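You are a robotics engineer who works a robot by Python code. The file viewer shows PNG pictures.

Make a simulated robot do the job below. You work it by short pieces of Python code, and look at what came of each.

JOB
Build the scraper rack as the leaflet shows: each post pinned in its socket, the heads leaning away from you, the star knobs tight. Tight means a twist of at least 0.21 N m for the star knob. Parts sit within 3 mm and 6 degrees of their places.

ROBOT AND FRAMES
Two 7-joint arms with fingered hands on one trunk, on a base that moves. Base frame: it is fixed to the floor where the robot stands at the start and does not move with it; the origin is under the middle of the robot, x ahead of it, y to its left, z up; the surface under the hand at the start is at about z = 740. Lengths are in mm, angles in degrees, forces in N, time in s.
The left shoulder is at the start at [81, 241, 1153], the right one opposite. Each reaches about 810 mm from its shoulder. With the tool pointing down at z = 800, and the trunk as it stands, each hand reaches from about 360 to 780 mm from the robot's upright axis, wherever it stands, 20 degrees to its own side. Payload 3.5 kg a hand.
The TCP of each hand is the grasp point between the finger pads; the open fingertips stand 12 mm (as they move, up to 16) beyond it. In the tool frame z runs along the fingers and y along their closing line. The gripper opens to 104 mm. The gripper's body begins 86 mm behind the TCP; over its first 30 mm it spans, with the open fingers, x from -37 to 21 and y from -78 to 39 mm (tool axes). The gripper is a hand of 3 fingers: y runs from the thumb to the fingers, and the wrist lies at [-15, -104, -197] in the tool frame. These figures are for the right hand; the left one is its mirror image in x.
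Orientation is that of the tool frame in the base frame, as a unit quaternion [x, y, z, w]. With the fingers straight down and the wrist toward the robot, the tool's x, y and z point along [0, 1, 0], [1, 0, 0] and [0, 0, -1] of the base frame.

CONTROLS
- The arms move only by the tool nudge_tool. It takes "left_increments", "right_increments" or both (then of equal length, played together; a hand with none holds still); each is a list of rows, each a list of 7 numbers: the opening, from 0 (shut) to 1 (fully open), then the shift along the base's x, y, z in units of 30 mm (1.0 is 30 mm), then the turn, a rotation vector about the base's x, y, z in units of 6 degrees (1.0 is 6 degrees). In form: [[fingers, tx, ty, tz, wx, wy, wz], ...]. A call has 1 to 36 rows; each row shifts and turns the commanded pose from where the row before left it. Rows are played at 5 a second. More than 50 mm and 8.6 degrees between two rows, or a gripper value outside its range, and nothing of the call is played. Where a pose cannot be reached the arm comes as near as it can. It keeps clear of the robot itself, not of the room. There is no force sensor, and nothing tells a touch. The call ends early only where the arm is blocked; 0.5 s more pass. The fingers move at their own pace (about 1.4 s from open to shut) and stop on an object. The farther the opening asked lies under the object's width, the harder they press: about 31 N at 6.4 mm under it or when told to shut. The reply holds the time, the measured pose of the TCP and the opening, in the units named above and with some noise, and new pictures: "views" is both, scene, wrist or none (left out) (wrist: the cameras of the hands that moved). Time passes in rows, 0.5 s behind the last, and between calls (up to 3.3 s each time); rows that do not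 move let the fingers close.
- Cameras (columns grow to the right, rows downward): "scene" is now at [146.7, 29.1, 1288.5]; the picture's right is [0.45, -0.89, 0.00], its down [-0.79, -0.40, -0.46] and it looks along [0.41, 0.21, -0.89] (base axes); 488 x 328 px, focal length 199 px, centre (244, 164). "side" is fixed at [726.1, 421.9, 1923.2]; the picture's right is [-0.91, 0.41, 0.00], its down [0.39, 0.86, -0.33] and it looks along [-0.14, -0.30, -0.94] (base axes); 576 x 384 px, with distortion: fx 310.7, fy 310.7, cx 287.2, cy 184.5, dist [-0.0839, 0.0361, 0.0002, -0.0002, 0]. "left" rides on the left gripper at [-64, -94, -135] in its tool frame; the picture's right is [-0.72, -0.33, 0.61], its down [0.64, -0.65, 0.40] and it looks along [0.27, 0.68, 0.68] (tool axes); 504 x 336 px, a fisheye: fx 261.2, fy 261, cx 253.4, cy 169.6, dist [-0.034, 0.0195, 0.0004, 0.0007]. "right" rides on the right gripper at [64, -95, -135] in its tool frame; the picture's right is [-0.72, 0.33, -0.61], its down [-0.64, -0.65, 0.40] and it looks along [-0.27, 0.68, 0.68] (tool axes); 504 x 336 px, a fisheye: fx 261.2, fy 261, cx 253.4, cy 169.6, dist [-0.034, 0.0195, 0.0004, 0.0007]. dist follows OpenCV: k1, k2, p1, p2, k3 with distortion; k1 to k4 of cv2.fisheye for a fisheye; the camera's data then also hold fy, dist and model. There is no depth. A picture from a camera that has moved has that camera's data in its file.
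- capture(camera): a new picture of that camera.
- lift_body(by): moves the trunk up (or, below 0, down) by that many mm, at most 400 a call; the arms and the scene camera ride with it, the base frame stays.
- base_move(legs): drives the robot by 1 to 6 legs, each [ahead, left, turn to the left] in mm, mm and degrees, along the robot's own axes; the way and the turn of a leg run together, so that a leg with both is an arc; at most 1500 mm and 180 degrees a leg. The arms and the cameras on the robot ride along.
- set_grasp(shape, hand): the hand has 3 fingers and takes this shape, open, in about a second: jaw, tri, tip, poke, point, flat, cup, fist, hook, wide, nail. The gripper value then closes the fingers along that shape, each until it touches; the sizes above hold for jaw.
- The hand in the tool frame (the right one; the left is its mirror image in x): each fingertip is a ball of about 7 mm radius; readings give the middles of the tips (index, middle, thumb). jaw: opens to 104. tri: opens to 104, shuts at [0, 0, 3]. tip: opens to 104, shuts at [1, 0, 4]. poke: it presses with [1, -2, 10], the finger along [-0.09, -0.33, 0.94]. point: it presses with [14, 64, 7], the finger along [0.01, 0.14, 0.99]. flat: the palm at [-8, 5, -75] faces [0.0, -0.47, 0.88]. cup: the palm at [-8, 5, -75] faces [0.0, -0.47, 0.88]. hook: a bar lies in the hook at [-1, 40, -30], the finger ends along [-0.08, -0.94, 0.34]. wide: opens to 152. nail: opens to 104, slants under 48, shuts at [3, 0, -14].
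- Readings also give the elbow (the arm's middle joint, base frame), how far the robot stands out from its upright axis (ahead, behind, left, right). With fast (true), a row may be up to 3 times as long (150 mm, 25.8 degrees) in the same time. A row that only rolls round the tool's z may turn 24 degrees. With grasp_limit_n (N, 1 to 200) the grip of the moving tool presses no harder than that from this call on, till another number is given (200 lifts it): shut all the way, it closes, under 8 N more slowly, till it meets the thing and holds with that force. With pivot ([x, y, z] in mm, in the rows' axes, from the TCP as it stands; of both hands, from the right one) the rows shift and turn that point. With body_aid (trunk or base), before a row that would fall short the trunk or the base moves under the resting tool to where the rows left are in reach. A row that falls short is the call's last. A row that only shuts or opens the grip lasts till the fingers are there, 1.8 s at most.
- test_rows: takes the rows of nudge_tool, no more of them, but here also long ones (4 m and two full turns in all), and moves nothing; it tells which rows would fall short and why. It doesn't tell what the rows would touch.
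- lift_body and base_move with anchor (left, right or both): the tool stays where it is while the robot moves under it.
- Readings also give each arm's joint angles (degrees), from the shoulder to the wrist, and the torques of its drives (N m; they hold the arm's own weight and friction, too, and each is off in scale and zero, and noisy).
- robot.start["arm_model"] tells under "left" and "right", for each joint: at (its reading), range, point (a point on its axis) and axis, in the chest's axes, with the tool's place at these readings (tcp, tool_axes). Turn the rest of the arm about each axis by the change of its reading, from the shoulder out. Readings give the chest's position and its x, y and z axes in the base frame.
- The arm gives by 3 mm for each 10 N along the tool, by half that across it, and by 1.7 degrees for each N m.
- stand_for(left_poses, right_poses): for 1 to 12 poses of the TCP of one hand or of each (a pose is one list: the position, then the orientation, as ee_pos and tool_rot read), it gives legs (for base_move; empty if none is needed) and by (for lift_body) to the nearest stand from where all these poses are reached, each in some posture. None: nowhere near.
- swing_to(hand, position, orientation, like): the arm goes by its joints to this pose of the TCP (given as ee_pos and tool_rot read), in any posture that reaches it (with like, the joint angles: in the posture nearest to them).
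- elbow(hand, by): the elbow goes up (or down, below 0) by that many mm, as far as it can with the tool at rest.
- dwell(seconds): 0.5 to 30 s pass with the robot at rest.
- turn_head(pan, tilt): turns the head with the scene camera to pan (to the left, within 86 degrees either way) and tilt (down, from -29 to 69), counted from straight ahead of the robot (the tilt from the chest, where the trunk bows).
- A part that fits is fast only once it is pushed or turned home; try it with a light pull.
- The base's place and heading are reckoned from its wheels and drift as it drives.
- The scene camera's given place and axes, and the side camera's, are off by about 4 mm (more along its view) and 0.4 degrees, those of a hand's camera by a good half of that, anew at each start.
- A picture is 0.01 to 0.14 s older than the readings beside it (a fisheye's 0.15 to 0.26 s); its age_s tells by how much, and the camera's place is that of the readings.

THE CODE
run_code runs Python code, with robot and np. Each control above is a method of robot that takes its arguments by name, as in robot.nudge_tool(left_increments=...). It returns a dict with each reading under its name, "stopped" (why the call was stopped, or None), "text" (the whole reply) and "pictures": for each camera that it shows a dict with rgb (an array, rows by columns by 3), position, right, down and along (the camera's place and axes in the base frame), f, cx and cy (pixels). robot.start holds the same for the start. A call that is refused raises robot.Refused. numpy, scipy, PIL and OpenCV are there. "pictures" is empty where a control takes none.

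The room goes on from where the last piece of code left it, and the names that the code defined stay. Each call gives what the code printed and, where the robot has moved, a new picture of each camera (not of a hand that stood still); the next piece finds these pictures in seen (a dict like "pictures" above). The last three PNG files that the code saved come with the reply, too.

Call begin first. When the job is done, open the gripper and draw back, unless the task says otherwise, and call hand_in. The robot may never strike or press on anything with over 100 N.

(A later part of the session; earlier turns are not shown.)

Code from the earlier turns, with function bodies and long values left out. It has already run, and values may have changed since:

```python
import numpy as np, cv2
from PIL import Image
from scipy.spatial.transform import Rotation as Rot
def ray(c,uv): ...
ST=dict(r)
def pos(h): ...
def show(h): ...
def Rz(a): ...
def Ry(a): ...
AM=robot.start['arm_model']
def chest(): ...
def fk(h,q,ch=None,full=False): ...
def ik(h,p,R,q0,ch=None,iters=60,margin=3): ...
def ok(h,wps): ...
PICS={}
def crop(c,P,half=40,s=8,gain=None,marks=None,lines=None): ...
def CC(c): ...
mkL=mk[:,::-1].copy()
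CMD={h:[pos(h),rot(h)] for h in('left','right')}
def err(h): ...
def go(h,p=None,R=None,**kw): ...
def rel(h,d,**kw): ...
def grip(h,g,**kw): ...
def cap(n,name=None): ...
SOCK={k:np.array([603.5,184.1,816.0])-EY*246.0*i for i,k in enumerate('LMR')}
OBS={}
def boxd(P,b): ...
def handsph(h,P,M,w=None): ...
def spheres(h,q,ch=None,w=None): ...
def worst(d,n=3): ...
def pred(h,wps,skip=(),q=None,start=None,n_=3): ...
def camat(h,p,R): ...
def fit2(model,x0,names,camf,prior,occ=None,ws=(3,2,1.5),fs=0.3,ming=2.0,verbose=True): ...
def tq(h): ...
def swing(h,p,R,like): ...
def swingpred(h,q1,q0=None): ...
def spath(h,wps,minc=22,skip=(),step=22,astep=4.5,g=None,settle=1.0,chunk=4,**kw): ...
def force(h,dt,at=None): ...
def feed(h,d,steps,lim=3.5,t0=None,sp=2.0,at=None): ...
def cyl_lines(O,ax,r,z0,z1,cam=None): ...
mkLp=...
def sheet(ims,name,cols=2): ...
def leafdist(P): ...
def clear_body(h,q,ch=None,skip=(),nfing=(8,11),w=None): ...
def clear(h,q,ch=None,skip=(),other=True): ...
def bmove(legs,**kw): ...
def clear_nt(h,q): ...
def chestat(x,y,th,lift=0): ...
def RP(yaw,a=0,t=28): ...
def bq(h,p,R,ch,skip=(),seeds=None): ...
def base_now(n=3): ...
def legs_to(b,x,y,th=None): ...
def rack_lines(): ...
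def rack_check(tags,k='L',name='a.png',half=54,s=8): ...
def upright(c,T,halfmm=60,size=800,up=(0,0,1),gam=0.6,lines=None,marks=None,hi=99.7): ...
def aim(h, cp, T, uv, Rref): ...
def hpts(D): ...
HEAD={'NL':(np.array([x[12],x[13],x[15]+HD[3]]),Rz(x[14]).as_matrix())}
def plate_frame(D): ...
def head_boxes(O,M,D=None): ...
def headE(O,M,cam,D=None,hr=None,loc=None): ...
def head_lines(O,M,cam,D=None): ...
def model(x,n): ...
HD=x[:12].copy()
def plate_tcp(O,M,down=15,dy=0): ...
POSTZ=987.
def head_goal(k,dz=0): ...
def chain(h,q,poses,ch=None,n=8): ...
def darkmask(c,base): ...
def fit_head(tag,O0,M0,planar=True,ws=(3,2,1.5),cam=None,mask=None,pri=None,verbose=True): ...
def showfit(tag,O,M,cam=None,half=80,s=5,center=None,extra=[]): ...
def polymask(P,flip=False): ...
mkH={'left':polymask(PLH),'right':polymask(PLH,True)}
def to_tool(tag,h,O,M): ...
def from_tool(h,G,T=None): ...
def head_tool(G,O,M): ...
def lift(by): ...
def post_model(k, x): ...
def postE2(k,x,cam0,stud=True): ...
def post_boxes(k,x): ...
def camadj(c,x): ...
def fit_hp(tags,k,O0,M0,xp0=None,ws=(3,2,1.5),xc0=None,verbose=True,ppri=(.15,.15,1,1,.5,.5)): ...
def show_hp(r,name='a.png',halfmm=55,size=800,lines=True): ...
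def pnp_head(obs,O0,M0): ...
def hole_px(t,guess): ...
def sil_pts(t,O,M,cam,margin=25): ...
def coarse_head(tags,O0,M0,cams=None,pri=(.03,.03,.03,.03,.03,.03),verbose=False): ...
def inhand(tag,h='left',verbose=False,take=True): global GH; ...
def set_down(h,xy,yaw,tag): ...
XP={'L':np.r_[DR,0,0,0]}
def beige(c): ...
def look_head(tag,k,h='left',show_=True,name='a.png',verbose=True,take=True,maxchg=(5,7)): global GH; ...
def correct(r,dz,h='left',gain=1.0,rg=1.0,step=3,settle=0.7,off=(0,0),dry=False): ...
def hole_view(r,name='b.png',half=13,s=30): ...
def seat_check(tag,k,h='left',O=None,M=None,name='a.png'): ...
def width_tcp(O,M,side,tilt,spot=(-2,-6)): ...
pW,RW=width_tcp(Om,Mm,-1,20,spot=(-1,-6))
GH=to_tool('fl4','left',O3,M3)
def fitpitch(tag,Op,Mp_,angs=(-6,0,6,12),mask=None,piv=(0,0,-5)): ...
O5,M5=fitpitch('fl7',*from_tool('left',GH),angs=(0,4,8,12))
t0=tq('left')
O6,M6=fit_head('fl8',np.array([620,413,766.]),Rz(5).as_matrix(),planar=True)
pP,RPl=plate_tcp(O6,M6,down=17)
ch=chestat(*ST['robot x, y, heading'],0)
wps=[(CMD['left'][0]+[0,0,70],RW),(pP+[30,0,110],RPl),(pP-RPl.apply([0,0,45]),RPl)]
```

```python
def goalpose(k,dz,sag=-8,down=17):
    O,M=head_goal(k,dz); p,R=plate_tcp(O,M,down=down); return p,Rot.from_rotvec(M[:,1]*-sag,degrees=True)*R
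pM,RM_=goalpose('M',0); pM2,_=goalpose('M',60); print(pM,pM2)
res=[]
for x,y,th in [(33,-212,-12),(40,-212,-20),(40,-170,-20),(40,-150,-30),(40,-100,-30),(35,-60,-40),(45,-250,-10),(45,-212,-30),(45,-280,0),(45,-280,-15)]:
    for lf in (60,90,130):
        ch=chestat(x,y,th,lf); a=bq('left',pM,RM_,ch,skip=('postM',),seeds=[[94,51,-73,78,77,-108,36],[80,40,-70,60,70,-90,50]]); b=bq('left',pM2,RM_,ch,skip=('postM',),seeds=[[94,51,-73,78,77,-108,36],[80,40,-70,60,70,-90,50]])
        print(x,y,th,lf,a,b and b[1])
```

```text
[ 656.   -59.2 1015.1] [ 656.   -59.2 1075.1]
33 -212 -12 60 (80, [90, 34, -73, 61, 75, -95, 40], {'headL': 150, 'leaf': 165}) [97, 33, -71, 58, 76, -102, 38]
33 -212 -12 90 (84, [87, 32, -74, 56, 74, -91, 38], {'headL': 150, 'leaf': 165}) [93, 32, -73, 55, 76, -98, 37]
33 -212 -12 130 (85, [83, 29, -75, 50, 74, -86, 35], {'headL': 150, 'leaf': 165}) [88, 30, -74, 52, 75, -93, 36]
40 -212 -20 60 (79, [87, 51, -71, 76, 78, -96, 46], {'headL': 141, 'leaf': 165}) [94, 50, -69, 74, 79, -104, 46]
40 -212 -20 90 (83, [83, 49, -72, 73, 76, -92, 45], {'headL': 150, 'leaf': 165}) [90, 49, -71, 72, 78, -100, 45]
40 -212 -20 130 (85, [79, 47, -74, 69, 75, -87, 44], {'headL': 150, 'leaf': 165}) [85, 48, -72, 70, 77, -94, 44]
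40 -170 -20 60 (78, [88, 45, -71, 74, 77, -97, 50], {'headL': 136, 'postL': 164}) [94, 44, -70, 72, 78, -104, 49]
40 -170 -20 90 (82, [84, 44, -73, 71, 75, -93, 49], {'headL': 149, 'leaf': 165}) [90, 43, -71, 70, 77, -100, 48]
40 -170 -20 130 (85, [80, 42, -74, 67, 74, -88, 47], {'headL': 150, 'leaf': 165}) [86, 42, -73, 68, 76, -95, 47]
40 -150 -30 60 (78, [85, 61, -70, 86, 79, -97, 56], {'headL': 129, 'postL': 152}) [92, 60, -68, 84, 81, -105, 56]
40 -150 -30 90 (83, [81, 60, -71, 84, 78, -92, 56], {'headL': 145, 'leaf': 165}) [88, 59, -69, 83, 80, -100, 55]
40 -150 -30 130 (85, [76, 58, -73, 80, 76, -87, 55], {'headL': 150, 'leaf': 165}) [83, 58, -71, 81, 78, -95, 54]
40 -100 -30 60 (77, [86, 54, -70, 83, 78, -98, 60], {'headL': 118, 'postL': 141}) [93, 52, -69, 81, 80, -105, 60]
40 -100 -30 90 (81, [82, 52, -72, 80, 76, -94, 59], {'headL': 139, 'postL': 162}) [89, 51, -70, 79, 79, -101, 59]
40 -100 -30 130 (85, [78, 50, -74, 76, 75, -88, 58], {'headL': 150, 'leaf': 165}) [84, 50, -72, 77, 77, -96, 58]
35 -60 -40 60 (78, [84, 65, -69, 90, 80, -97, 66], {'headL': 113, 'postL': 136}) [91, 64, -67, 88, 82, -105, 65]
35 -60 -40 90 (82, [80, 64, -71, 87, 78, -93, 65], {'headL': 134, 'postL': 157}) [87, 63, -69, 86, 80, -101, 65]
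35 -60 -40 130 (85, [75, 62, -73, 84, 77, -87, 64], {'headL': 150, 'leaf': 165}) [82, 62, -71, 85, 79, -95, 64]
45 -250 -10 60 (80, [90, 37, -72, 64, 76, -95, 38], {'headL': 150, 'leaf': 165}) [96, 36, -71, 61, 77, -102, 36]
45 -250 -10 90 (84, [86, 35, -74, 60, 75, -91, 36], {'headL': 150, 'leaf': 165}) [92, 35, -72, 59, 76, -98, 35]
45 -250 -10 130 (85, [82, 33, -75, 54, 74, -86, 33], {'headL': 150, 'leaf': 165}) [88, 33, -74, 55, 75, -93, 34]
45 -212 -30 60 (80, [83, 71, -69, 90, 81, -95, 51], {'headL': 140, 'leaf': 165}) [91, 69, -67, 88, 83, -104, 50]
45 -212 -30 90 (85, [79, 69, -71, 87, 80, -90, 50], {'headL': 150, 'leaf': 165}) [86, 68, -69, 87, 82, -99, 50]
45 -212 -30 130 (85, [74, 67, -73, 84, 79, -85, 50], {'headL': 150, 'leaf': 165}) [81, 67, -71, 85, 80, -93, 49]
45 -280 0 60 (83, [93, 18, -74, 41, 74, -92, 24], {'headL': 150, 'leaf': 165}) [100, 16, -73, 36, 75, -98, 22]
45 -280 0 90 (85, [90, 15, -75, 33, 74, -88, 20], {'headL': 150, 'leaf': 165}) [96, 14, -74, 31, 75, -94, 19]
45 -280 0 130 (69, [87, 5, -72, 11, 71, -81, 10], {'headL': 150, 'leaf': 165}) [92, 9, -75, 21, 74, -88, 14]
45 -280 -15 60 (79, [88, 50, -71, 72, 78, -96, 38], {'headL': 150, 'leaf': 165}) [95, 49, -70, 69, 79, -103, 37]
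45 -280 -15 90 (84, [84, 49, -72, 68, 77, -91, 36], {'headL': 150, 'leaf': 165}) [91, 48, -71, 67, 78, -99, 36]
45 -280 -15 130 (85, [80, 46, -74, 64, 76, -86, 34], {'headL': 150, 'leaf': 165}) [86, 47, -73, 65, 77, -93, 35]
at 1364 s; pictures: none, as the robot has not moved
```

```python
def observer2(h,T,vdir,ch,qo,dist=(150,260),N=3000,minclear=35,seed=0,cone=25,skip=(),top=5,seeds=None,maxik=200):
    rs=np.random.RandomState(seed); out=[]; T=np.array(T,float); vdir=np.array(vdir,float)/np.linalg.norm(vdir)
    c0=camat(h,[0,0,0],Rot.identity()); lo,hi=np.array(AM[h]['range']).T; cand=[]
    o='left' if h=='right' else 'right'; C2,r2=spheres(o,qo,ch)
    for i in range(N):
        v=Rot.from_rotvec(rs.randn(3)*cone/2,degrees=True).apply(vdir); d=rs.uniform(*dist)
        u=np.array([rs.uniform(80,190),rs.uniform(80,230)]); 
        if h=='left': u[0]=504-u[0]
        rt=ray(c0,u); R=Rot.from_rotvec(v*rs.uniform(0,2*np.pi))*Rot.align_vectors([v],[rt])[0]
        p=T-v*d-R.apply(c0['position'])
        C,rr=handsph(h,p,R.as_matrix(),w=15)
        m=min((leafdist(C)-rr).min(),(C[:,2]-rr-740).min(),min((boxd(C,b)-rr).min() for k,b in OBS.items() if k not in skip),(np.linalg.norm(C[:,None]-C2[None],axis=2)-rr[:,None]-r2[None]).min())
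        if m<minclear: continue
        if leafdist(T-v*np.linspace(20,d,12)[:,None]).min()<15: continue
        cand.append((np.degrees(np.arccos(v@vdir))+d/4,p,R,v,d,u))
    cand.sort(key=lambda a:a[0])
    for _,p,R,v,d,u in cand[:maxik]:
      for q0 in seeds or [ST[h+'_joint angles']]:
        q,e=ik(h,p,R,q0,ch,margin=8,iters=40)
        if e>1: continue
        cl=clear(h,q,ch,skip=skip,other=False); C,rr=spheres(h,q,ch); cl['arm']=int((np.linalg.norm(C[:,None]-C2[None],axis=2)-rr[:,None]-r2[None]).min())
        if min(cl.values())<minclear: continue
        ang=np.degrees(np.arccos(v@vdir))
        out.append((d/4+ang+np.abs(q-ST[h+'_joint angles']).mean()*0.2-min(min(cl.values()),70)*0.4,p,R,dict(d=round(d),ang=round(ang),v=v.round(2).tolist(),uv=u.round(),cl=worst(cl),q=q.round(),z=R.apply([0,0,1]).round(2).tolist())))
    out.sort(key=lambda a:a[0]); print(len(cand),len(out))
    for o in out[:top]: print(round(o[0]),o[1],o[3])
    return [(o[1],o[2],o[3]) for o in out[:top]]
TPM=np.array([*SOCK['M'][:2],POSTZ+25])
ch=chestat(40,-170,-20,90); qo=[84,44,-73,71,75,-93,49]
cands=observer2('right',TPM,[0.6,0.8,-0.1],ch,qo,dist=(160,260),cone=35)
```

```text
268 49
53 [ 564.8  -28.1 1095.6] {'d': 164, 'ang': 22, 'v': [0.34, 0.86, -0.37], 'uv': array([139.,  98.]), 'cl': {'arm': 51, 'leaf': 58, 'postM': 78}, 'q': array([ 75.,  -9., -88.,  65., -34.,  23., -32.]), 'z': [0.63, 0.73, 0.27]}
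55 [ 544.7  -30.3 1106.8] {'d': 167, 'ang': 31, 'v': [0.23, 0.85, -0.48], 'uv': array([113.,  81.]), 'cl': {'leaf': 67, 'arm': 68, 'postR': 97}, 'q': array([ 80., -10., -89.,  59., -29.,  40., -35.]), 'z': [0.47, 0.86, 0.22]}
56 [ 644.5 -178.1 1005.4] {'d': 171, 'ang': 30, 'v': [0.71, 0.5, -0.51], 'uv': array([115.,  90.]), 'cl': {'arm': 57, 'leaf': 68, 'postM': 85}, 'q': array([  93.,  -11., -107.,   64., -143.,   42., -105.]), 'z': [0.34, 0.06, -0.94]}
59 [ 660.3 -167.4 1047.3] {'d': 228, 'ang': 14, 'v': [0.49, 0.81, -0.32], 'uv': array([109., 177.]), 'cl': {'arm': 49, 'postR': 53, 'leaf': 57}, 'q': array([  84.,   -3., -102.,   50., -148.,  -16., -115.]), 'z': [0.39, 0.62, -0.68]}
59 [ 520.1  -47.6 1057.3] {'d': 213, 'ang': 13, 'v': [0.58, 0.75, -0.32], 'uv': array([108., 190.]), 'cl': {'leaf': 40, 'arm': 74, 'postM': 88}, 'q': array([  87.,   -3., -101.,   87., -103.,   14.,   55.]), 'z': [0.74, 0.67, 0.01]}
at 1364 s; pictures: none, as the robot has not moved
```

```python
for st in [(40,-170,-20),(40,-212,-20),(40,-120,-22)]:
    ch=chestat(*st,90); qo,e=ik('left',pM,RM_,[84,44,-73,71,75,-93,49],ch); print(st,qo.round(),e)
    cands=observer2('right',TPM,[0.6,0.8,-0.12],ch,qo,dist=(160,250),cone=22,N=9000,maxik=150,minclear=32,seeds=[[87,-3,-101,87,-103,14,55],[84,-3,-102,50,-148,-16,-115],[143,30,-142,127,-102,10,-99]],top=4)
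```

```text
(40, -170, -20) [ 84.  44. -73.  71.  75. -93.  49.] 0.03838957865780938
649 228
43 [ 550.7  -17.1 1041.3] {'d': 167, 'ang': 11, 'v': [0.56, 0.77, -0.31], 'uv': array([114., 224.]), 'cl': {'leaf': 50, 'arm': 51, 'postM': 54}, 'q': array([ 81., -12., -94.,  67., -71.,  25.,  30.]), 'z': [0.75, 0.65, -0.14]}
44 [ 575.7  -31.9 1104.4] {'d': 163, 'ang': 6, 'v': [0.55, 0.81, -0.22], 'uv': array([142.,  92.]), 'cl': {'leaf': 36, 'arm': 46, 'postM': 78}, 'q': array([  69.,   -8.,  -89.,   72., -124.,   -5.,   59.]), 'z': [0.79, 0.47, 0.4]}
45 [ 568.3  -38.5 1097.7] {'d': 166, 'ang': 10, 'v': [0.46, 0.87, -0.19], 'uv': array([114., 133.]), 'cl': {'arm': 41, 'leaf': 43, 'postM': 82}, 'q': array([ 59.,  -9., -68.,  68., -64.,  28.,  -5.]), 'z': [0.75, 0.61, 0.24]}
45 [ 568.7  -13.2 1084.7] {'d': 162, 'ang': 10, 'v': [0.62, 0.73, -0.28], 'uv': array([ 97., 172.]), 'cl': {'leaf': 40, 'arm': 43, 'postM': 77}, 'q': array([ 75., -11., -88.,  70., -78.,  12.,  37.]), 'z': [0.84, 0.54, 0.04]}
(40, -212, -20) [ 83.  49. -72.  73.  76. -92.  45.] 0.02089419952830416
648 116
45 [ 568.3  -38.5 1097.7] {'d': 166, 'ang': 10, 'v': [0.46, 0.87, -0.19], 'uv': array([114., 133.]), 'cl': {'arm': 41, 'leaf': 44, 'postM': 82}, 'q': array([ 64., -15., -77.,  61., -47.,  22., -15.]), 'z': [0.75, 0.61, 0.24]}
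47 [ 536.4  -30.1 1086.5] {'d': 181, 'ang': 10, 'v': [0.55, 0.79, -0.28], 'uv': array([100., 130.]), 'cl': {'leaf': 44, 'arm': 67, 'postM': 92}, 'q': array([  80.,  -12., -100.,   72.,    4.,    6.,  -58.]), 'z': [0.7, 0.67, 0.26]}
47 [ 530.4  -22.5 1094.2] {'d': 168, 'ang': 12, 'v': [0.51, 0.8, -0.31], 'uv': array([95., 94.]), 'cl': {'leaf': 41, 'arm': 79, 'postM': 103}, 'q': array([ 78., -13., -99.,  67.,   4.,  14., -68.]), 'z': [0.59, 0.72, 0.36]}
48 [ 567.6  -30.4 1098. ] {'d': 164, 'ang': 14, 'v': [0.43, 0.85, -0.29], 'uv': array([139.,  98.]), 'cl': {'leaf': 43, 'arm': 48, 'postM': 78}, 'q': array([ 73., -15., -91.,  62., -13.,  12., -52.]), 'z': [0.7, 0.63, 0.34]}
(40, -120, -22) [ 85.  40. -73.  70.  75. -93.  53.] 0.011336716036079494
649 266
43 [ 550.7  -17.1 1041.3] {'d': 167, 'ang': 11, 'v': [0.56, 0.77, -0.31], 'uv': array([114., 224.]), 'cl': {'leaf': 50, 'arm': 51, 'postM': 54}, 'q': array([ 81.,  -6., -92.,  72., -69.,  28.,  25.]), 'z': [0.75, 0.65, -0.14]}
43 [ 575.7  -31.9 1104.4] {'d': 163, 'ang': 6, 'v': [0.55, 0.81, -0.22], 'uv': array([142.,  92.]), 'cl': {'leaf': 36, 'arm': 47, 'postM': 78}, 'q': array([  77.,   -3.,  -99.,   76., -113.,  -13.,   57.]), 'z': [0.79, 0.47, 0.4]}
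44 [ 556.4  -26.6 1086.7] {'d': 172, 'ang': 11, 'v': [0.52, 0.8, -0.3], 'uv': array([119., 127.]), 'cl': {'leaf': 49, 'arm': 51, 'postM': 79}, 'q': array([ 66.,  -2., -79.,  78., -73.,  21.,   2.]), 'z': [0.74, 0.63, 0.24]}
44 [ 556.4  -26.6 1086.7] {'d': 172, 'ang': 11, 'v': [0.52, 0.8, -0.3], 'uv': array([119., 127.]), 'cl': {'leaf': 49, 'arm': 51, 'postM': 79}, 'q': array([  84.,   -2., -102.,   78.,    9.,   10.,  -60.]), 'z': [0.74, 0.63, 0.24]}
at 1364 s; pictures: none, as the robot has not moved
```

```python
spath('left',wps[:2],minc=15,g=0.4)
spath('left',[(pP-RPl.apply([0,0,45]),RPl)],minc=25,skip=('hFL',),g=0.3,step=14)
cap('left','fp1'); PICS['fp1']['mask']=mkLp
O7,M7=coarse_head(['fp1'],O6,M6,pri=(.03,.03,1,10,10,.03)); O7,M7=fit_head('fp1',O7,M7,planar=True); print(O7,Rot.from_matrix(M7).as_rotvec(degrees=True))
Image.fromarray(showfit('fp1',O7,M7,half=110,s=4)).save('a.png')
```

```text
left clear {'hFL': 59, 'headL': 71, 'table': 125} q [53.7, 69.6, -39.4, 90.7, 64.8, -89.5, 56.9]
left clear {'table': 61, 'headL': 68, 'postL': 124} q [45.5, 68.7, -41.3, 90.6, 61.8, -80.2, 59.6]
{'fp1': (128, 0.47)}
head delta [0.04, -0.88, 2.03, 0.01, 0.01, 0.42] sd [0.11, 0.11, 0.42, 0.06, 0.06, 0.12]
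[620.9 410.6 766.6] [ 0.  -0.   4.7]
crop origin 217 154 s 4
at 1376 s; pictures: scene, left, side, a.png
```

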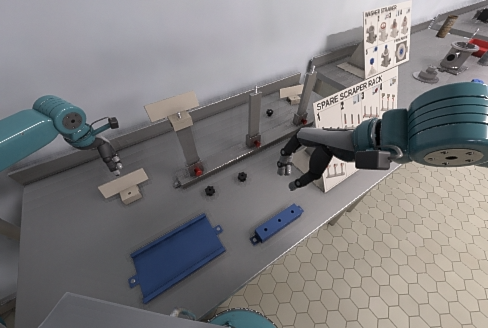

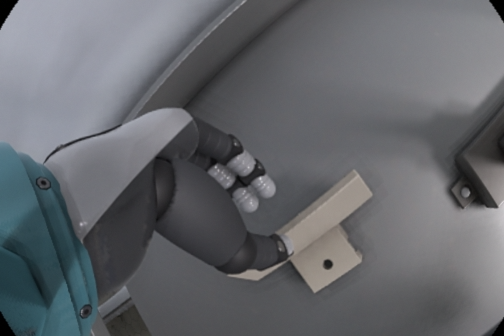

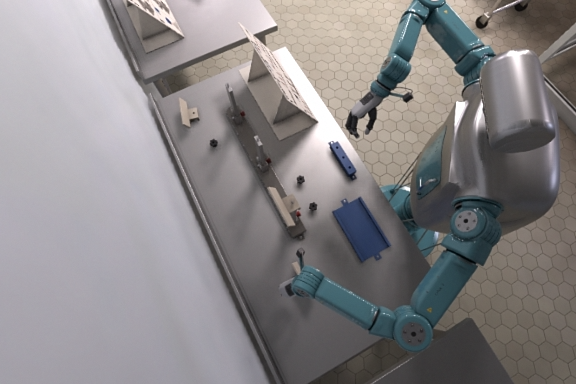

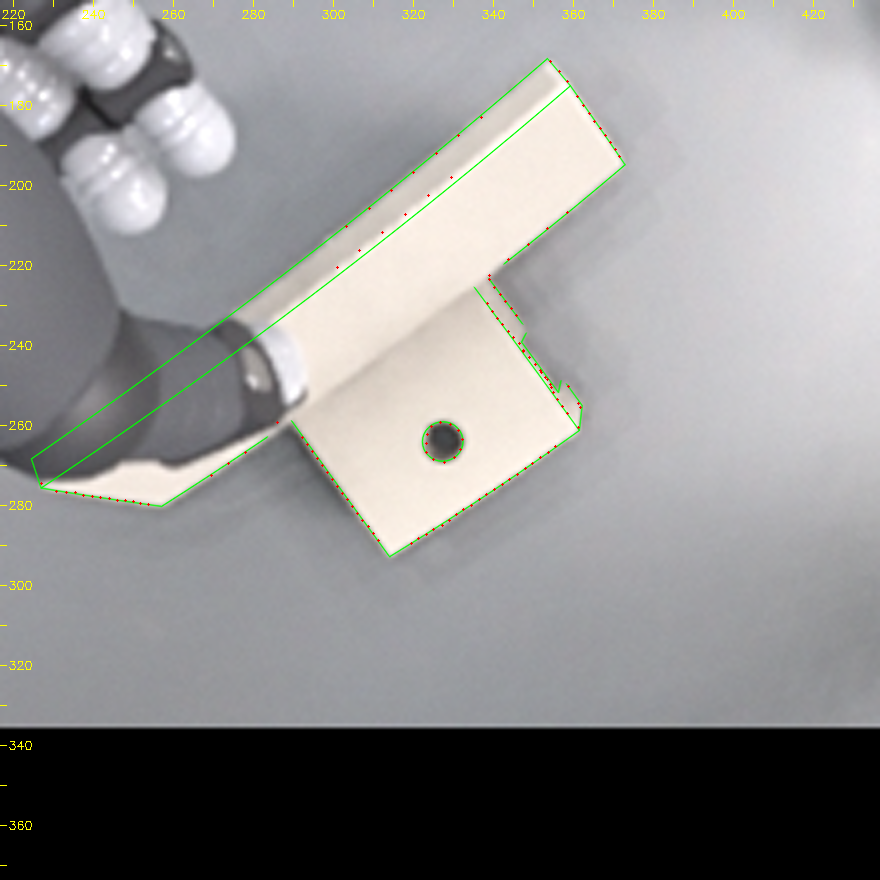

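```python
Om=np.array([621.1,411.2,766.0]); Mm=Rz(4.6).as_matrix(); pP,RPl=plate_tcp(Om,Mm,down=17)
go('left',pP-RPl.apply([0,0,15]),RPl,step=8,g=0.26); t0=tq('left'); go('left',pP,RPl,step=4); print(force('left',tq('left')-t0),err('left'))
grip('left',0.13,grasp_limit_n=200); grip('left',0.035)
cap('left','fp2'); PICS['fp2']['mask']=mkH['left']
O8,M8=fit_head('fp2',Om,Mm,planar=False); print(O8,Rot.from_matrix(M8).as_rotvec(degrees=True)); GH=to_tool('fp2','left',O8,M8); print(GH[0])
rel('left',[0,0,12],step=4,free=False)
O9,M9=inhand('fp3'); print(O9,Rot.from_matrix(M9).as_rotvec(degrees=True))
Image.fromarray(showfit('fp3',O9,M9,half=110,s=4)).save('a.png')
```

```text
[-0.1 -0.3  0.2] (array([-0.5, -0.1, -0.5]), array([ 0.1, -0.1,  0.1]))
left width 11.5 tips [[-8.8, 9.5, 2.5], [9.1, 12.1, 3.1], [0.4, -11.6, 1.9]]
left width 6.7 tips [[-8.0, 9.2, 3.5], [9.5, 8.9, 2.8], [0.3, -8.9, 2.2]]
{'fp2': (141, 0.45)}
head delta [-1.21, 2.25, 1.32, 0.13, 3.57, -1.58] sd [0.09, 0.12, 0.37, 0.29, 0.53, 0.18]
[619.9 413.5 767.3] [0.3 3.6 3. ]
[  2.5 -27.3  31.9]
fp3 t 1384.7 change [-0.   0.8  1.1] [-2.6  0.  -0.2] tips [[-8.0, 9.2, 3.5], [9.1, 9.8, 3.8], [0.4, -7.3, 1.9]]
[621.5 413.4 779.1] [0.6 1.  3.3]
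crop origin 191 149 s 4
at 1385 s; pictures: scene, left, side, a.png
```

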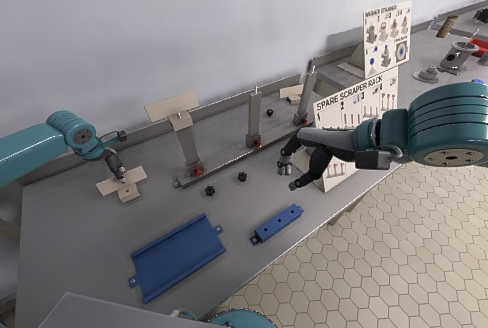

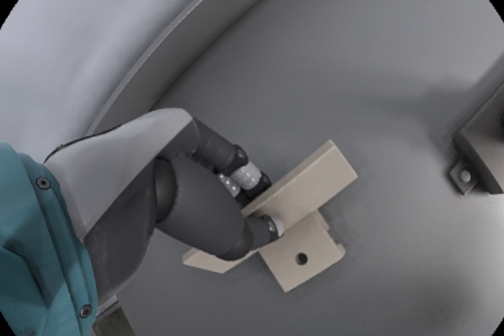

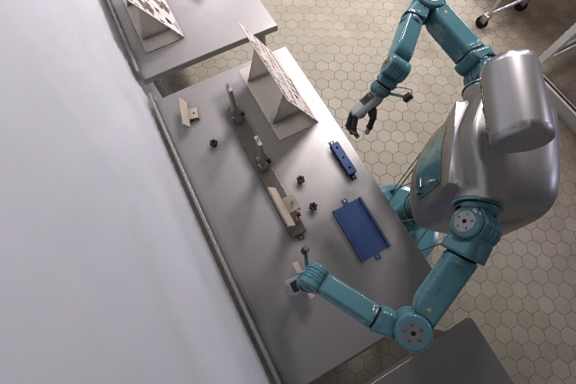

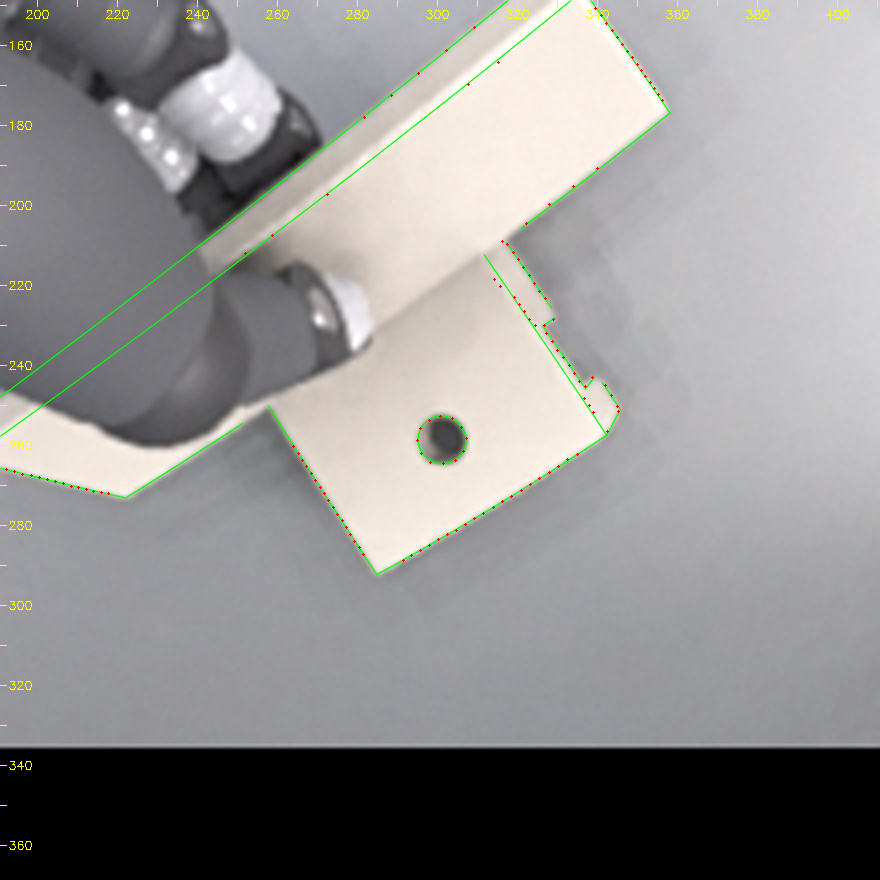

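```python
OBS.pop('hFL',None)
Rc=CMD['left'][1]
spath('left',[(CMD['left'][0]+[-20,10,80],Rc),(np.array([575,420,1040.]),Rc)],minc=15,step=16,astep=3)
O9,M9=inhand('fp4'); print(O9,Rot.from_matrix(M9).as_rotvec(degrees=True))
lift(90)
O9,M9=inhand('fp5'); print(O9,Rot.from_matrix(M9).as_rotvec(degrees=True))
for x,y,th in [(18,352,-39.5),(18,352,-21),(25,200,-21),(30,50,-21),(35,-50,-21),(40,-150,-21)]:
    ch=chestat(x,y,th,90); print(x,y,th,[worst(clear(h,ST[h+'_joint angles'],ch,other=False),2) for h in('left','right')],fk('left',ST['left_joint angles'],ch)[0])
```

```text
left clear {'headL': 72, 'table': 90, 'postL': 122} q [60.6, 78.7, -26.1, 118.2, 81.7, -113.5, 75.2]
fp4 t 1391.6 change [-0.4  0.4  1.6] [-2.2 -0.7  0.1] tips [[-8.2, 9.0, 3.6], [8.9, 9.0, 2.3], [1.0, -8.6, 2.5]]
[ 537.8  417.2 1019.5] [ 0.2 -1.2  3.4]
trunk [-349.0, 405.0] [ 575.6  420.2 1130. ] [ 296.9   73.8 1099.9] []
fp5 t 1394.0 change [-0.  -0.  -0.1] [-0.  0.  0.] tips [[-8.2, 9.0, 3.6], [8.9, 9.0, 2.3], [1.0, -8.6, 2.5]]
[ 537.8  419.2 1108.9] [-0.  -1.5  3.3]
18 352 -39.5 [{'headL': 177, 'postL': 230}, {'leaf': 253, 'headL': 264}] [ 576.5  421.6 1126.3]
18 352 -21 [{'wall': 300, 'nbL': 344}, {'headL': 182, 'postL': 200}] [ 525.6  595.2 1126.3]
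25 200 -21 [{'headL': 204, 'postL': 257}, {'leaf': 191, 'headL': 201}] [ 532.6  443.2 1126.3]
30 50 -21 [{'headL': 89, 'postL': 136}, {'leaf': 97, 'postM': 209}] [ 537.6  293.2 1126.3]
35 -50 -21 [{'headL': 77, 'postL': 100}, {'leaf': 93, 'postR': 217}] [ 542.6  193.2 1126.3]
40 -150 -21 [{'headL': 78, 'postL': 115}, {'leaf': 93, 'postR': 208}] [ 547.6   93.2 1126.3]
at 1394 s; pictures: scene, right, left, side
```

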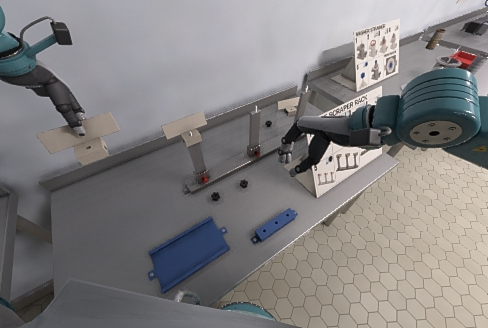

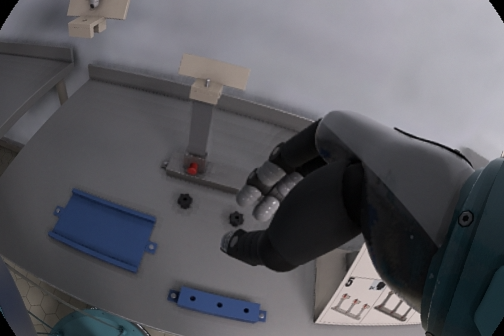

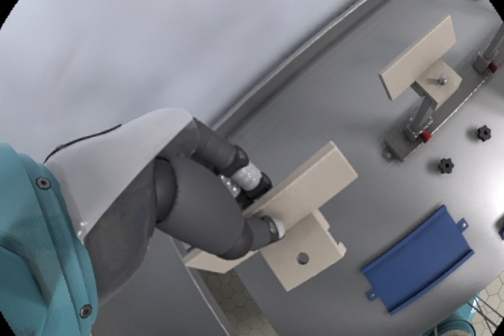

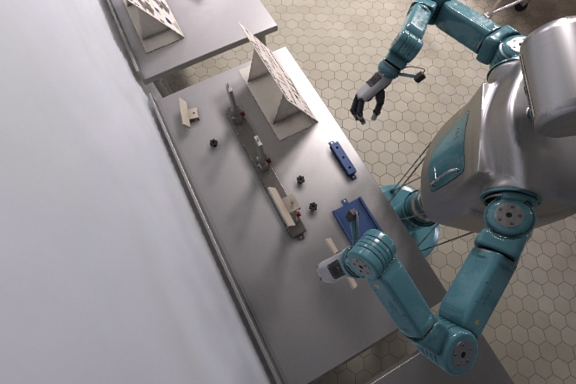

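```python
b=ST['robot x, y, heading']; d=Rz(21).apply([40-b[0],-150-b[1],0])
bmove([[0.,0.,float(-21-b[2])],[float(d[0]),float(d[1]),0.]])
O9,M9=inhand('fp6'); print(O9,Rot.from_matrix(M9).as_rotvec(degrees=True)); show('left'); show('right')
c=cap('right','rk1'); 
```

```text
base [33.2, -159.8, -22.0] []
fp6 t 1399.3 change [ 0.6 -0.1 -0.2] [ 0.2 -0.1  0.9] tips [[-7.6, 8.1, 4.6], [8.9, 9.0, 2.3], [0.3, -10.4, 1.9]]
[ 506.9   60.9 1108.7] [-0.2 -1.3 20.3]
left pos [ 542.8   72.8 1129.5] w 6.0 x [-0.382, 0.924, 0.002] y [0.846, 0.351, -0.402] z [-0.372, -0.152, -0.916] 
   q [62.2, 73.7, -31.0, 113.2, 77.8, -115.2, 73.3] tq [8.08, 4.96, 5.35, -0.91, -0.09, 0.27, -0.06] elb [362.9, 272.5, 1217.9] t 1399.3
right pos [ 380.6 -342.1 1098.8] w 18.8 x [-0.151, 0.894, 0.423] y [0.986, 0.168, -0.002] z [-0.073, 0.416, -0.906] 
   q [82.2, 45.2, -71.0, 127.1, -106.6, 62.1, -120.8] tq [12.96, 0.55, 7.96, 0.29, -0.17, -0.74, -0.03] elb [127.2, -670.7, 1208.3] t 1399.3
at 1399 s; pictures: scene, right, left, side
```

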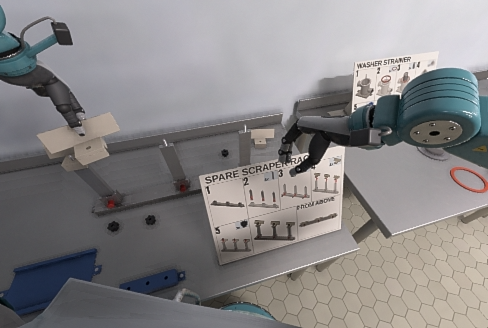

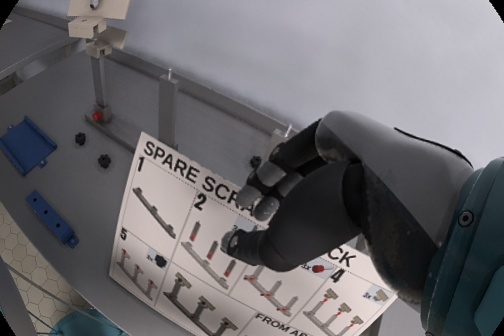

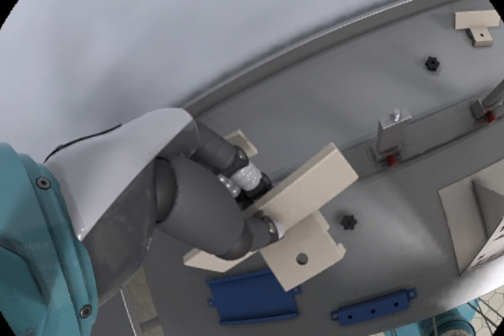

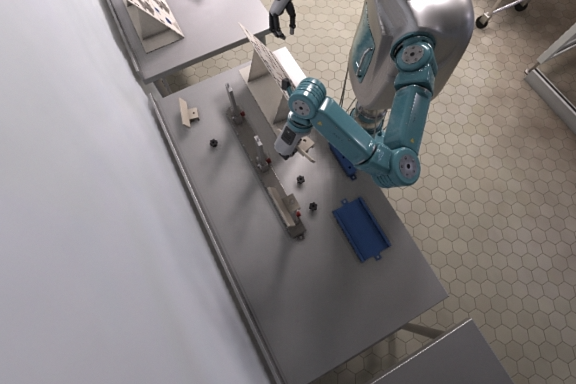

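```python
XP['M']=XP['L'].copy(); XP['R']=XP['L'].copy()
p,R=head_tool(GH,*head_goal('M',75)); print(p)
spath('left',[(np.array([600,0,1130.]),R),(p+[-0,4,0],R)],minc=25,step=18,astep=3)
O9,M9=inhand('fp7'); print(O9,Rot.from_matrix(M9).as_rotvec(degrees=True))
c=CC(PICS['fp7']); 
cr=cap('right','rk2'); cr=CC(PICS['rk2'])
L=rack_lines()
C,Ms,top,Mp=post_model('M',np.zeros(6)); L2=cyl_lines(top,Mp[:,2],4,0,24)
sheet([crop(c,[*SOCK['M'][:2],900],half=80,s=5,lines=L+L2),crop(cr,[*SOCK['M'][:2],980],half=50,s=8,lines=L+L2)],'a.png')
```

```text
[ 656.6  -60.6 1089.6]
left clear {'postM': 64, 'headL': 108, 'postL': 159} q [85.2, 46.6, -61.9, 79.1, 68.3, -102.2, 54.0]
fp7 t 1404.1 change [-0.8  0.7  1.2] [-2.2 -0.9  0.2] tips [[-9.1, 9.3, 3.4], [8.9, 10.6, 4.1], [0.4, -9.9, 3.3]]
[ 616.4  -57.3 1069.6] [-1.2 -2.4  3.9]
crop origin 255 146 s 5
crop origin 121 31 s 8
at 1404 s; pictures: scene, left, side, a.png
```

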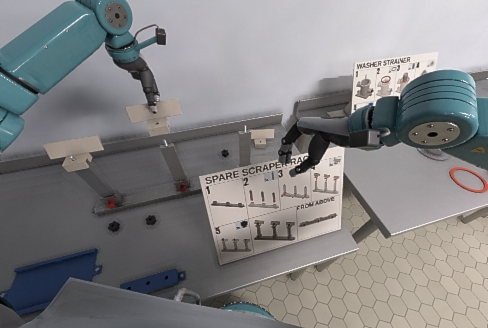

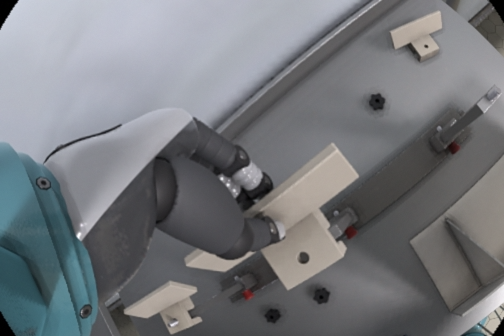

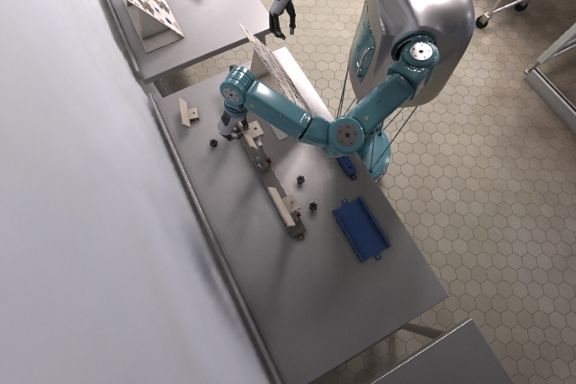

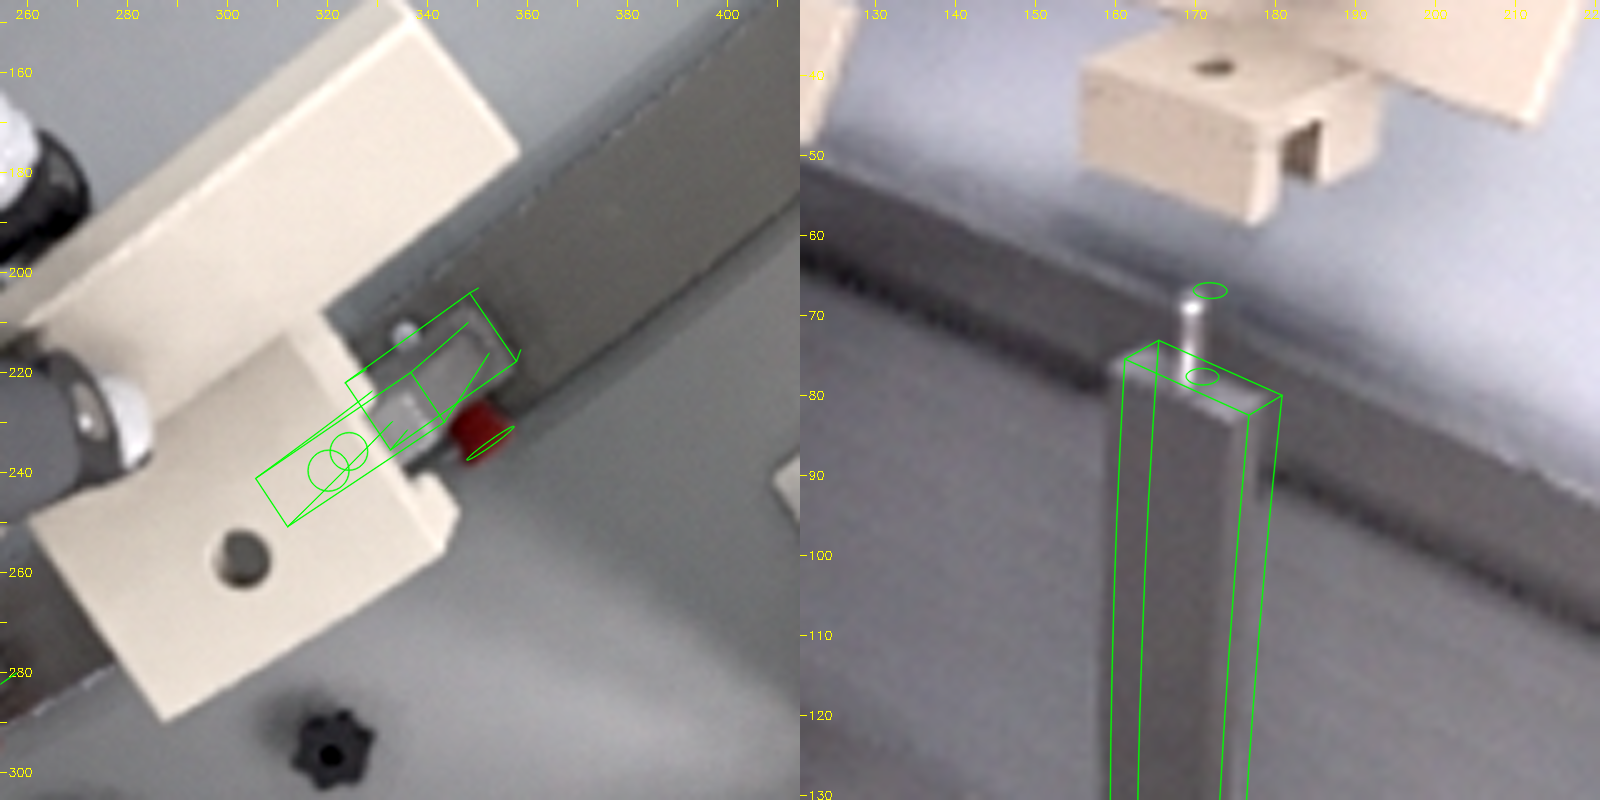

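```python
ch=chest(); pl,Rl=head_tool(GH,*head_goal('M',20)); qo,e=ik('left',pl,Ry(4)*Rl,ST['left_joint angles']); print(qo.round())
cands=observer2('right',TPM+[0,3,0],[0.6,0.8,-0.15],ch,qo,dist=(160,230),cone=22,N=9000,maxik=120,minclear=38,seeds=[[81,-9,-93,70,-70,26,28],ST['right_joint angles']],top=8)
for p,R,d in cands:
    mid=(np.array([470,-200,1180.]),Rot.from_rotvec((R*CMD['right'][1].inv()).as_rotvec()*0.6)*CMD['right'][1])
    print(pred('right',[mid,(p+[-40,-30,70],R),(p,R)]))
```

```text
[ 81.  42. -64.  70.  69. -99.  50.]
514 125
39 [ 580.9  -24.3 1093.5] {'d': 161, 'ang': 4, 'v': [0.56, 0.8, -0.22], 'uv': array([ 98., 196.]), 'cl': {'leaf': 41, 'arm': 49, 'postM': 75}, 'q': array([ 73., -15., -81.,  54., -36.,  28.,   8.]), 'z': [0.8, 0.6, -0.08]}
40 [ 570.5  -32.  1097.6] {'d': 164, 'ang': 9, 'v': [0.47, 0.86, -0.22], 'uv': array([114., 133.]), 'cl': {'leaf': 50, 'arm': 62, 'postM': 82}, 'q': array([ 61., -13., -69.,  61., -60.,  31.,  -8.]), 'z': [0.76, 0.61, 0.21]}
40 [ 577.4  -26.  1104.1] {'d': 162, 'ang': 6, 'v': [0.55, 0.8, -0.25], 'uv': array([142.,  92.]), 'cl': {'leaf': 41, 'arm': 60, 'postM': 78}, 'q': array([ 55., -15., -68.,  66., -79.,  17.,  -9.]), 'z': [0.79, 0.48, 0.38]}
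41 [ 575.7  -29.6 1101.9] {'d': 168, 'ang': 7, 'v': [0.53, 0.81, -0.26], 'uv': array([ 89., 189.]), 'cl': {'leaf': 47, 'arm': 55, 'postM': 84}, 'q': array([ 69., -15., -72.,  55., -52.,  35.,  16.]), 'z': [0.78, 0.63, -0.08]}
41 [ 558.7  -19.7 1085.7] {'d': 169, 'ang': 11, 'v': [0.51, 0.8, -0.32], 'uv': array([119., 127.]), 'cl': {'leaf': 54, 'arm': 75, 'postM': 79}, 'q': array([ 62., -12., -73.,  67., -83.,  27.,   4.]), 'z': [0.74, 0.64, 0.21]}
42 [ 558.7  -19.7 1085.7] {'d': 169, 'ang': 11, 'v': [0.51, 0.8, -0.32], 'uv': array([119., 127.]), 'cl': {'leaf': 54, 'arm': 75, 'postM': 79}, 'q': array([ 68., -11., -81.,  67., -72.,  21.,   1.]), 'z': [0.74, 0.64, 0.21]}
43 [ 691.7 -153.9 1044.7] {'d': 168, 'ang': 9, 'v': [0.59, 0.75, -0.3], 'uv': array([ 92., 103.]), 'cl': {'arm': 41, 'leaf': 45, 'postR': 82}, 'q': array([  72.,  -15.,  -76.,   44., -152.,    7., -160.]), 'z': [0.66, 0.24, -0.71]}
43 [ 569.9   -8.3 1084.1] {'d': 162, 'ang': 10, 'v': [0.62, 0.73, -0.3], 'uv': array([ 97., 172.]), 'cl': {'leaf': 44, 'arm': 66, 'postM': 77}, 'q': array([ 74., -15., -86.,  63., -68.,  17.,  25.]), 'z': [0.84, 0.55, 0.01]}
({'arm': 37, 'leaf': 83, 'postM': 93}, 70, [104, -20, -117, 55, -161, -25, -169])
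({'arm': 47, 'leaf': 107, 'postM': 118}, 130, [120, -20, -120, 73, -161, -6, -169])
({'arm': 45, 'leaf': 106, 'postM': 134}, 146, [128, -20, -120, 86, -161, 15, -169])
({'arm': 38, 'leaf': 91, 'postM': 100}, 69, [105, -20, -117, 53, -161, -30, -169])
({'leaf': 54, 'arm': 65, 'postM': 79}, 0, [65, -12, -77, 67, -77, 24, 3])
({'leaf': 54, 'arm': 65, 'postM': 79}, 0, [65, -12, -77, 67, -77, 24, 3])
({'leaf': 45, 'arm': 45, 'postR': 82}, 0, [73, -14, -80, 44, -161, 7, -147])
({'arm': 58, 'leaf': 105, 'postM': 107}, 97, [118, -20, -120, 74, -161, -4, -169])
at 1404 s; pictures: none, as the robot has not moved
```

```python
pO,RO,_=cands[4]
pm=pO+[-50,-40,70]; qm,e=ik('right',pm,RO,[65,-12,-77,67,-77,24,3]); print(qm.round(),e,swingpred('right',qm))
print(pred('right',[(pO,RO)],q=qm,start=(pm,RO)))
for t in np.linspace(0,1,6): print(fk('right',np.array(ST['right_joint angles'])*(1-t)+qm*t)[0])
```

```text
[ 82.   2. -88.  93. -98.  13.  46.] 0.0764303541520738 {'leaf': 89, 'arm': 97, 'postM': 157}
({'leaf': 54, 'arm': 65, 'postM': 79}, 0, [67, -11, -79, 67, -74, 22, 2])
[ 382.1 -341.6 1099.2]
[ 412.4 -265.8 1122.2]
[ 444.2 -203.6 1146.7]
[ 474.7 -152.9 1162.4]
[ 498.3 -107.2 1164.5]
[ 508.8  -59.7 1155.7]
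at 1404 s; pictures: none, as the robot has not moved
```

```python
swing('right',pm,RO,qm)
spath('right',[(pO,RO)],minc=35,g=0.1,step=18)
r=look_head('m1','M','left')
```

```text
swing err (array([0.5, 0.3, 0.1]), array([ 0. , -0.2, -0. ]))
right pos [ 509.2  -59.4 1155.8] w 19.0 x [0.533, -0.366, -0.763] y [-0.41, 0.677, -0.612] z [0.74, 0.639, 0.211] 
   q [84.8, 2.5, -90.6, 93.3, -97.8, 11.2, 48.3] tq [14.92, -0.43, 9.28, 1.23, -0.01, -0.99, -0.1] elb [272.0, -501.8, 1198.7] t 1408.6
right clear {'leaf': 55, 'arm': 68, 'postM': 80} q [69.3, -10.9, -82.7, 67.9, -69.7, 19.4, 1.2]
{'m1l': (176, 0.41), 'm1r': (339, 0.32)}
ceiling hole - post top [4.8, 1.33, 69.38] rot [ -2.3 -10.6  -0.2] | post [-2.5  3.8 -0.9 -0.4  0.   0. ] cams [0.4, 1.7, -0.5, -0.0, -0.0, -0.0, -0.1, -0.1, -0.1, 0.1, -0.0, -0.0]
   change in hand [7.5 8.5] NOT OK
at 1412 s; pictures: scene, right, side, a.png
```

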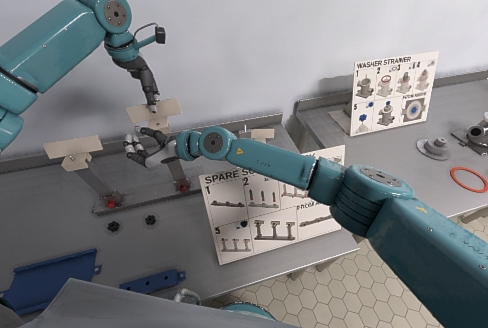

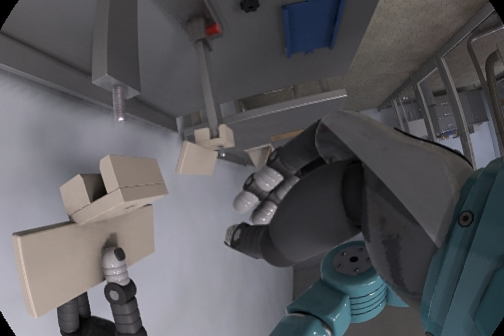

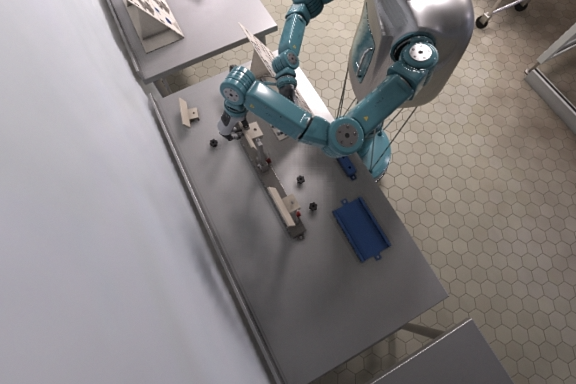

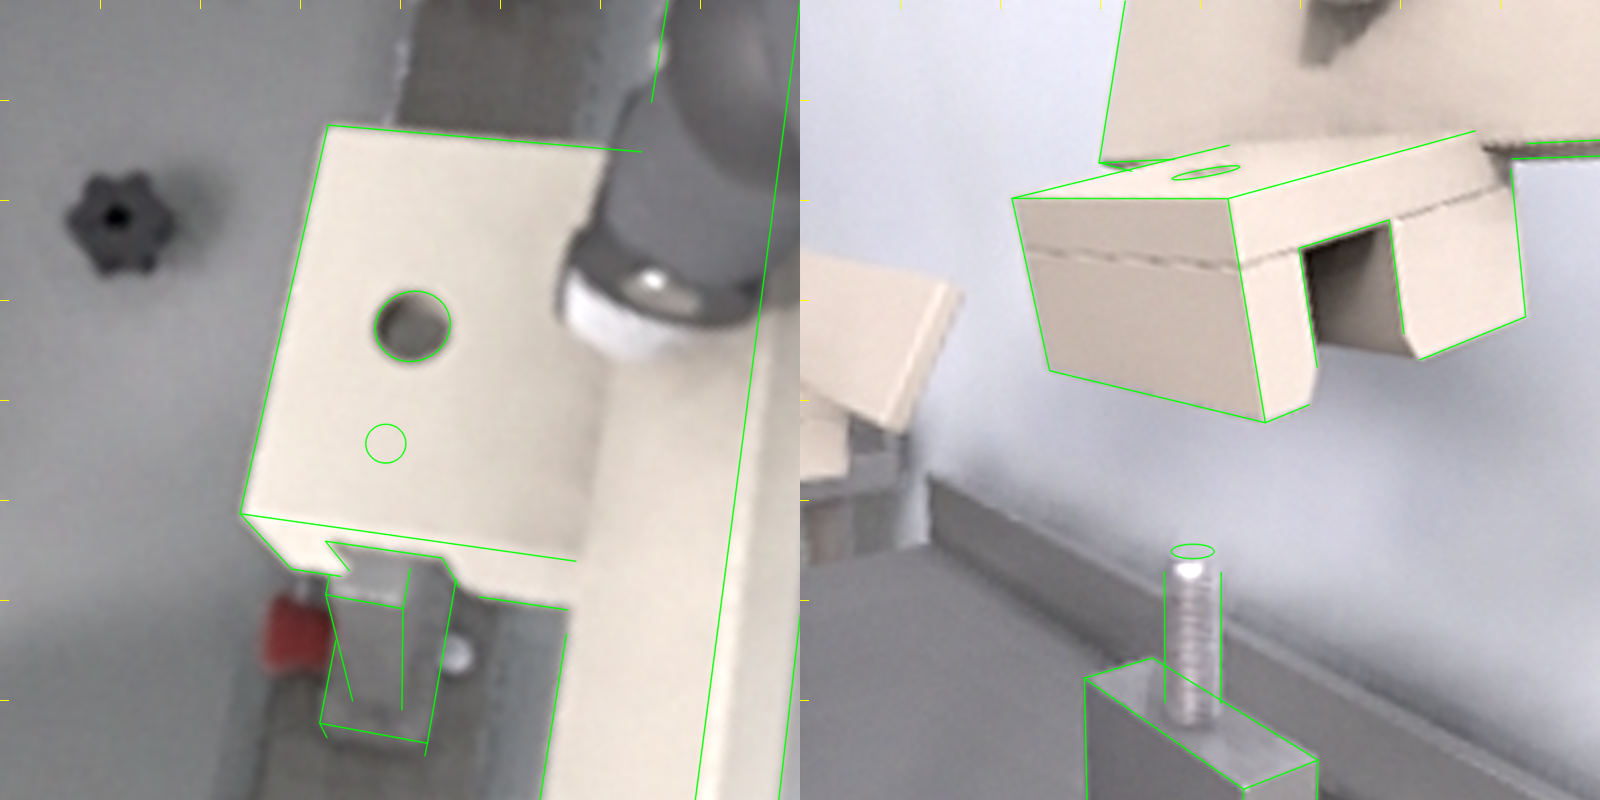

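```python
r['ok']=True; GH=to_tool('m1l','left',r['O'],r['M']); print(r.keys()); XP['M']=np.array([-2.5,3.8,-0.9,-0.4,0,0])
correct(r,48,'left',step=5)
r=look_head('m2','M','left'); print(ST['left_joint angles'],ST['left_fingertips'],worst(clear('left',ST['left_joint angles'],skip=('postM',))))
```

```text
dict_keys(['O', 'M', 'top', 'Mp', 'xp', 'xc', 'cams', 'k', 'tags', 'd', 'rv', 'chg', 'ok'])
{'m2l': (168, 0.36), 'm2r': (316, 0.33)}
ceiling hole - post top [-0.91, -2.53, 48.22] rot [0.5 3.2 0.7] | post [-1.9  3.8 -0.9 -0.2  0.  -0.2] cams [-0.2, 1.6, -0.6, -0.3, 0.0, -0.1, 0.1, -1.2, 0.3, 0.1, -0.0, 0.0]
   change in hand [3.1 3.7] ok
[85.6, 39.1, -63.8, 62.9, 70.0, -105.2, 46.6] [[-8.8, 7.3, 4.3], [8.9, 10.7, 4.3], [0.1, -10.8, 2.6]] {'arm': 77, 'headL': 159, 'wall': 191}
at 1414 s; pictures: scene, left, side, a.png
```

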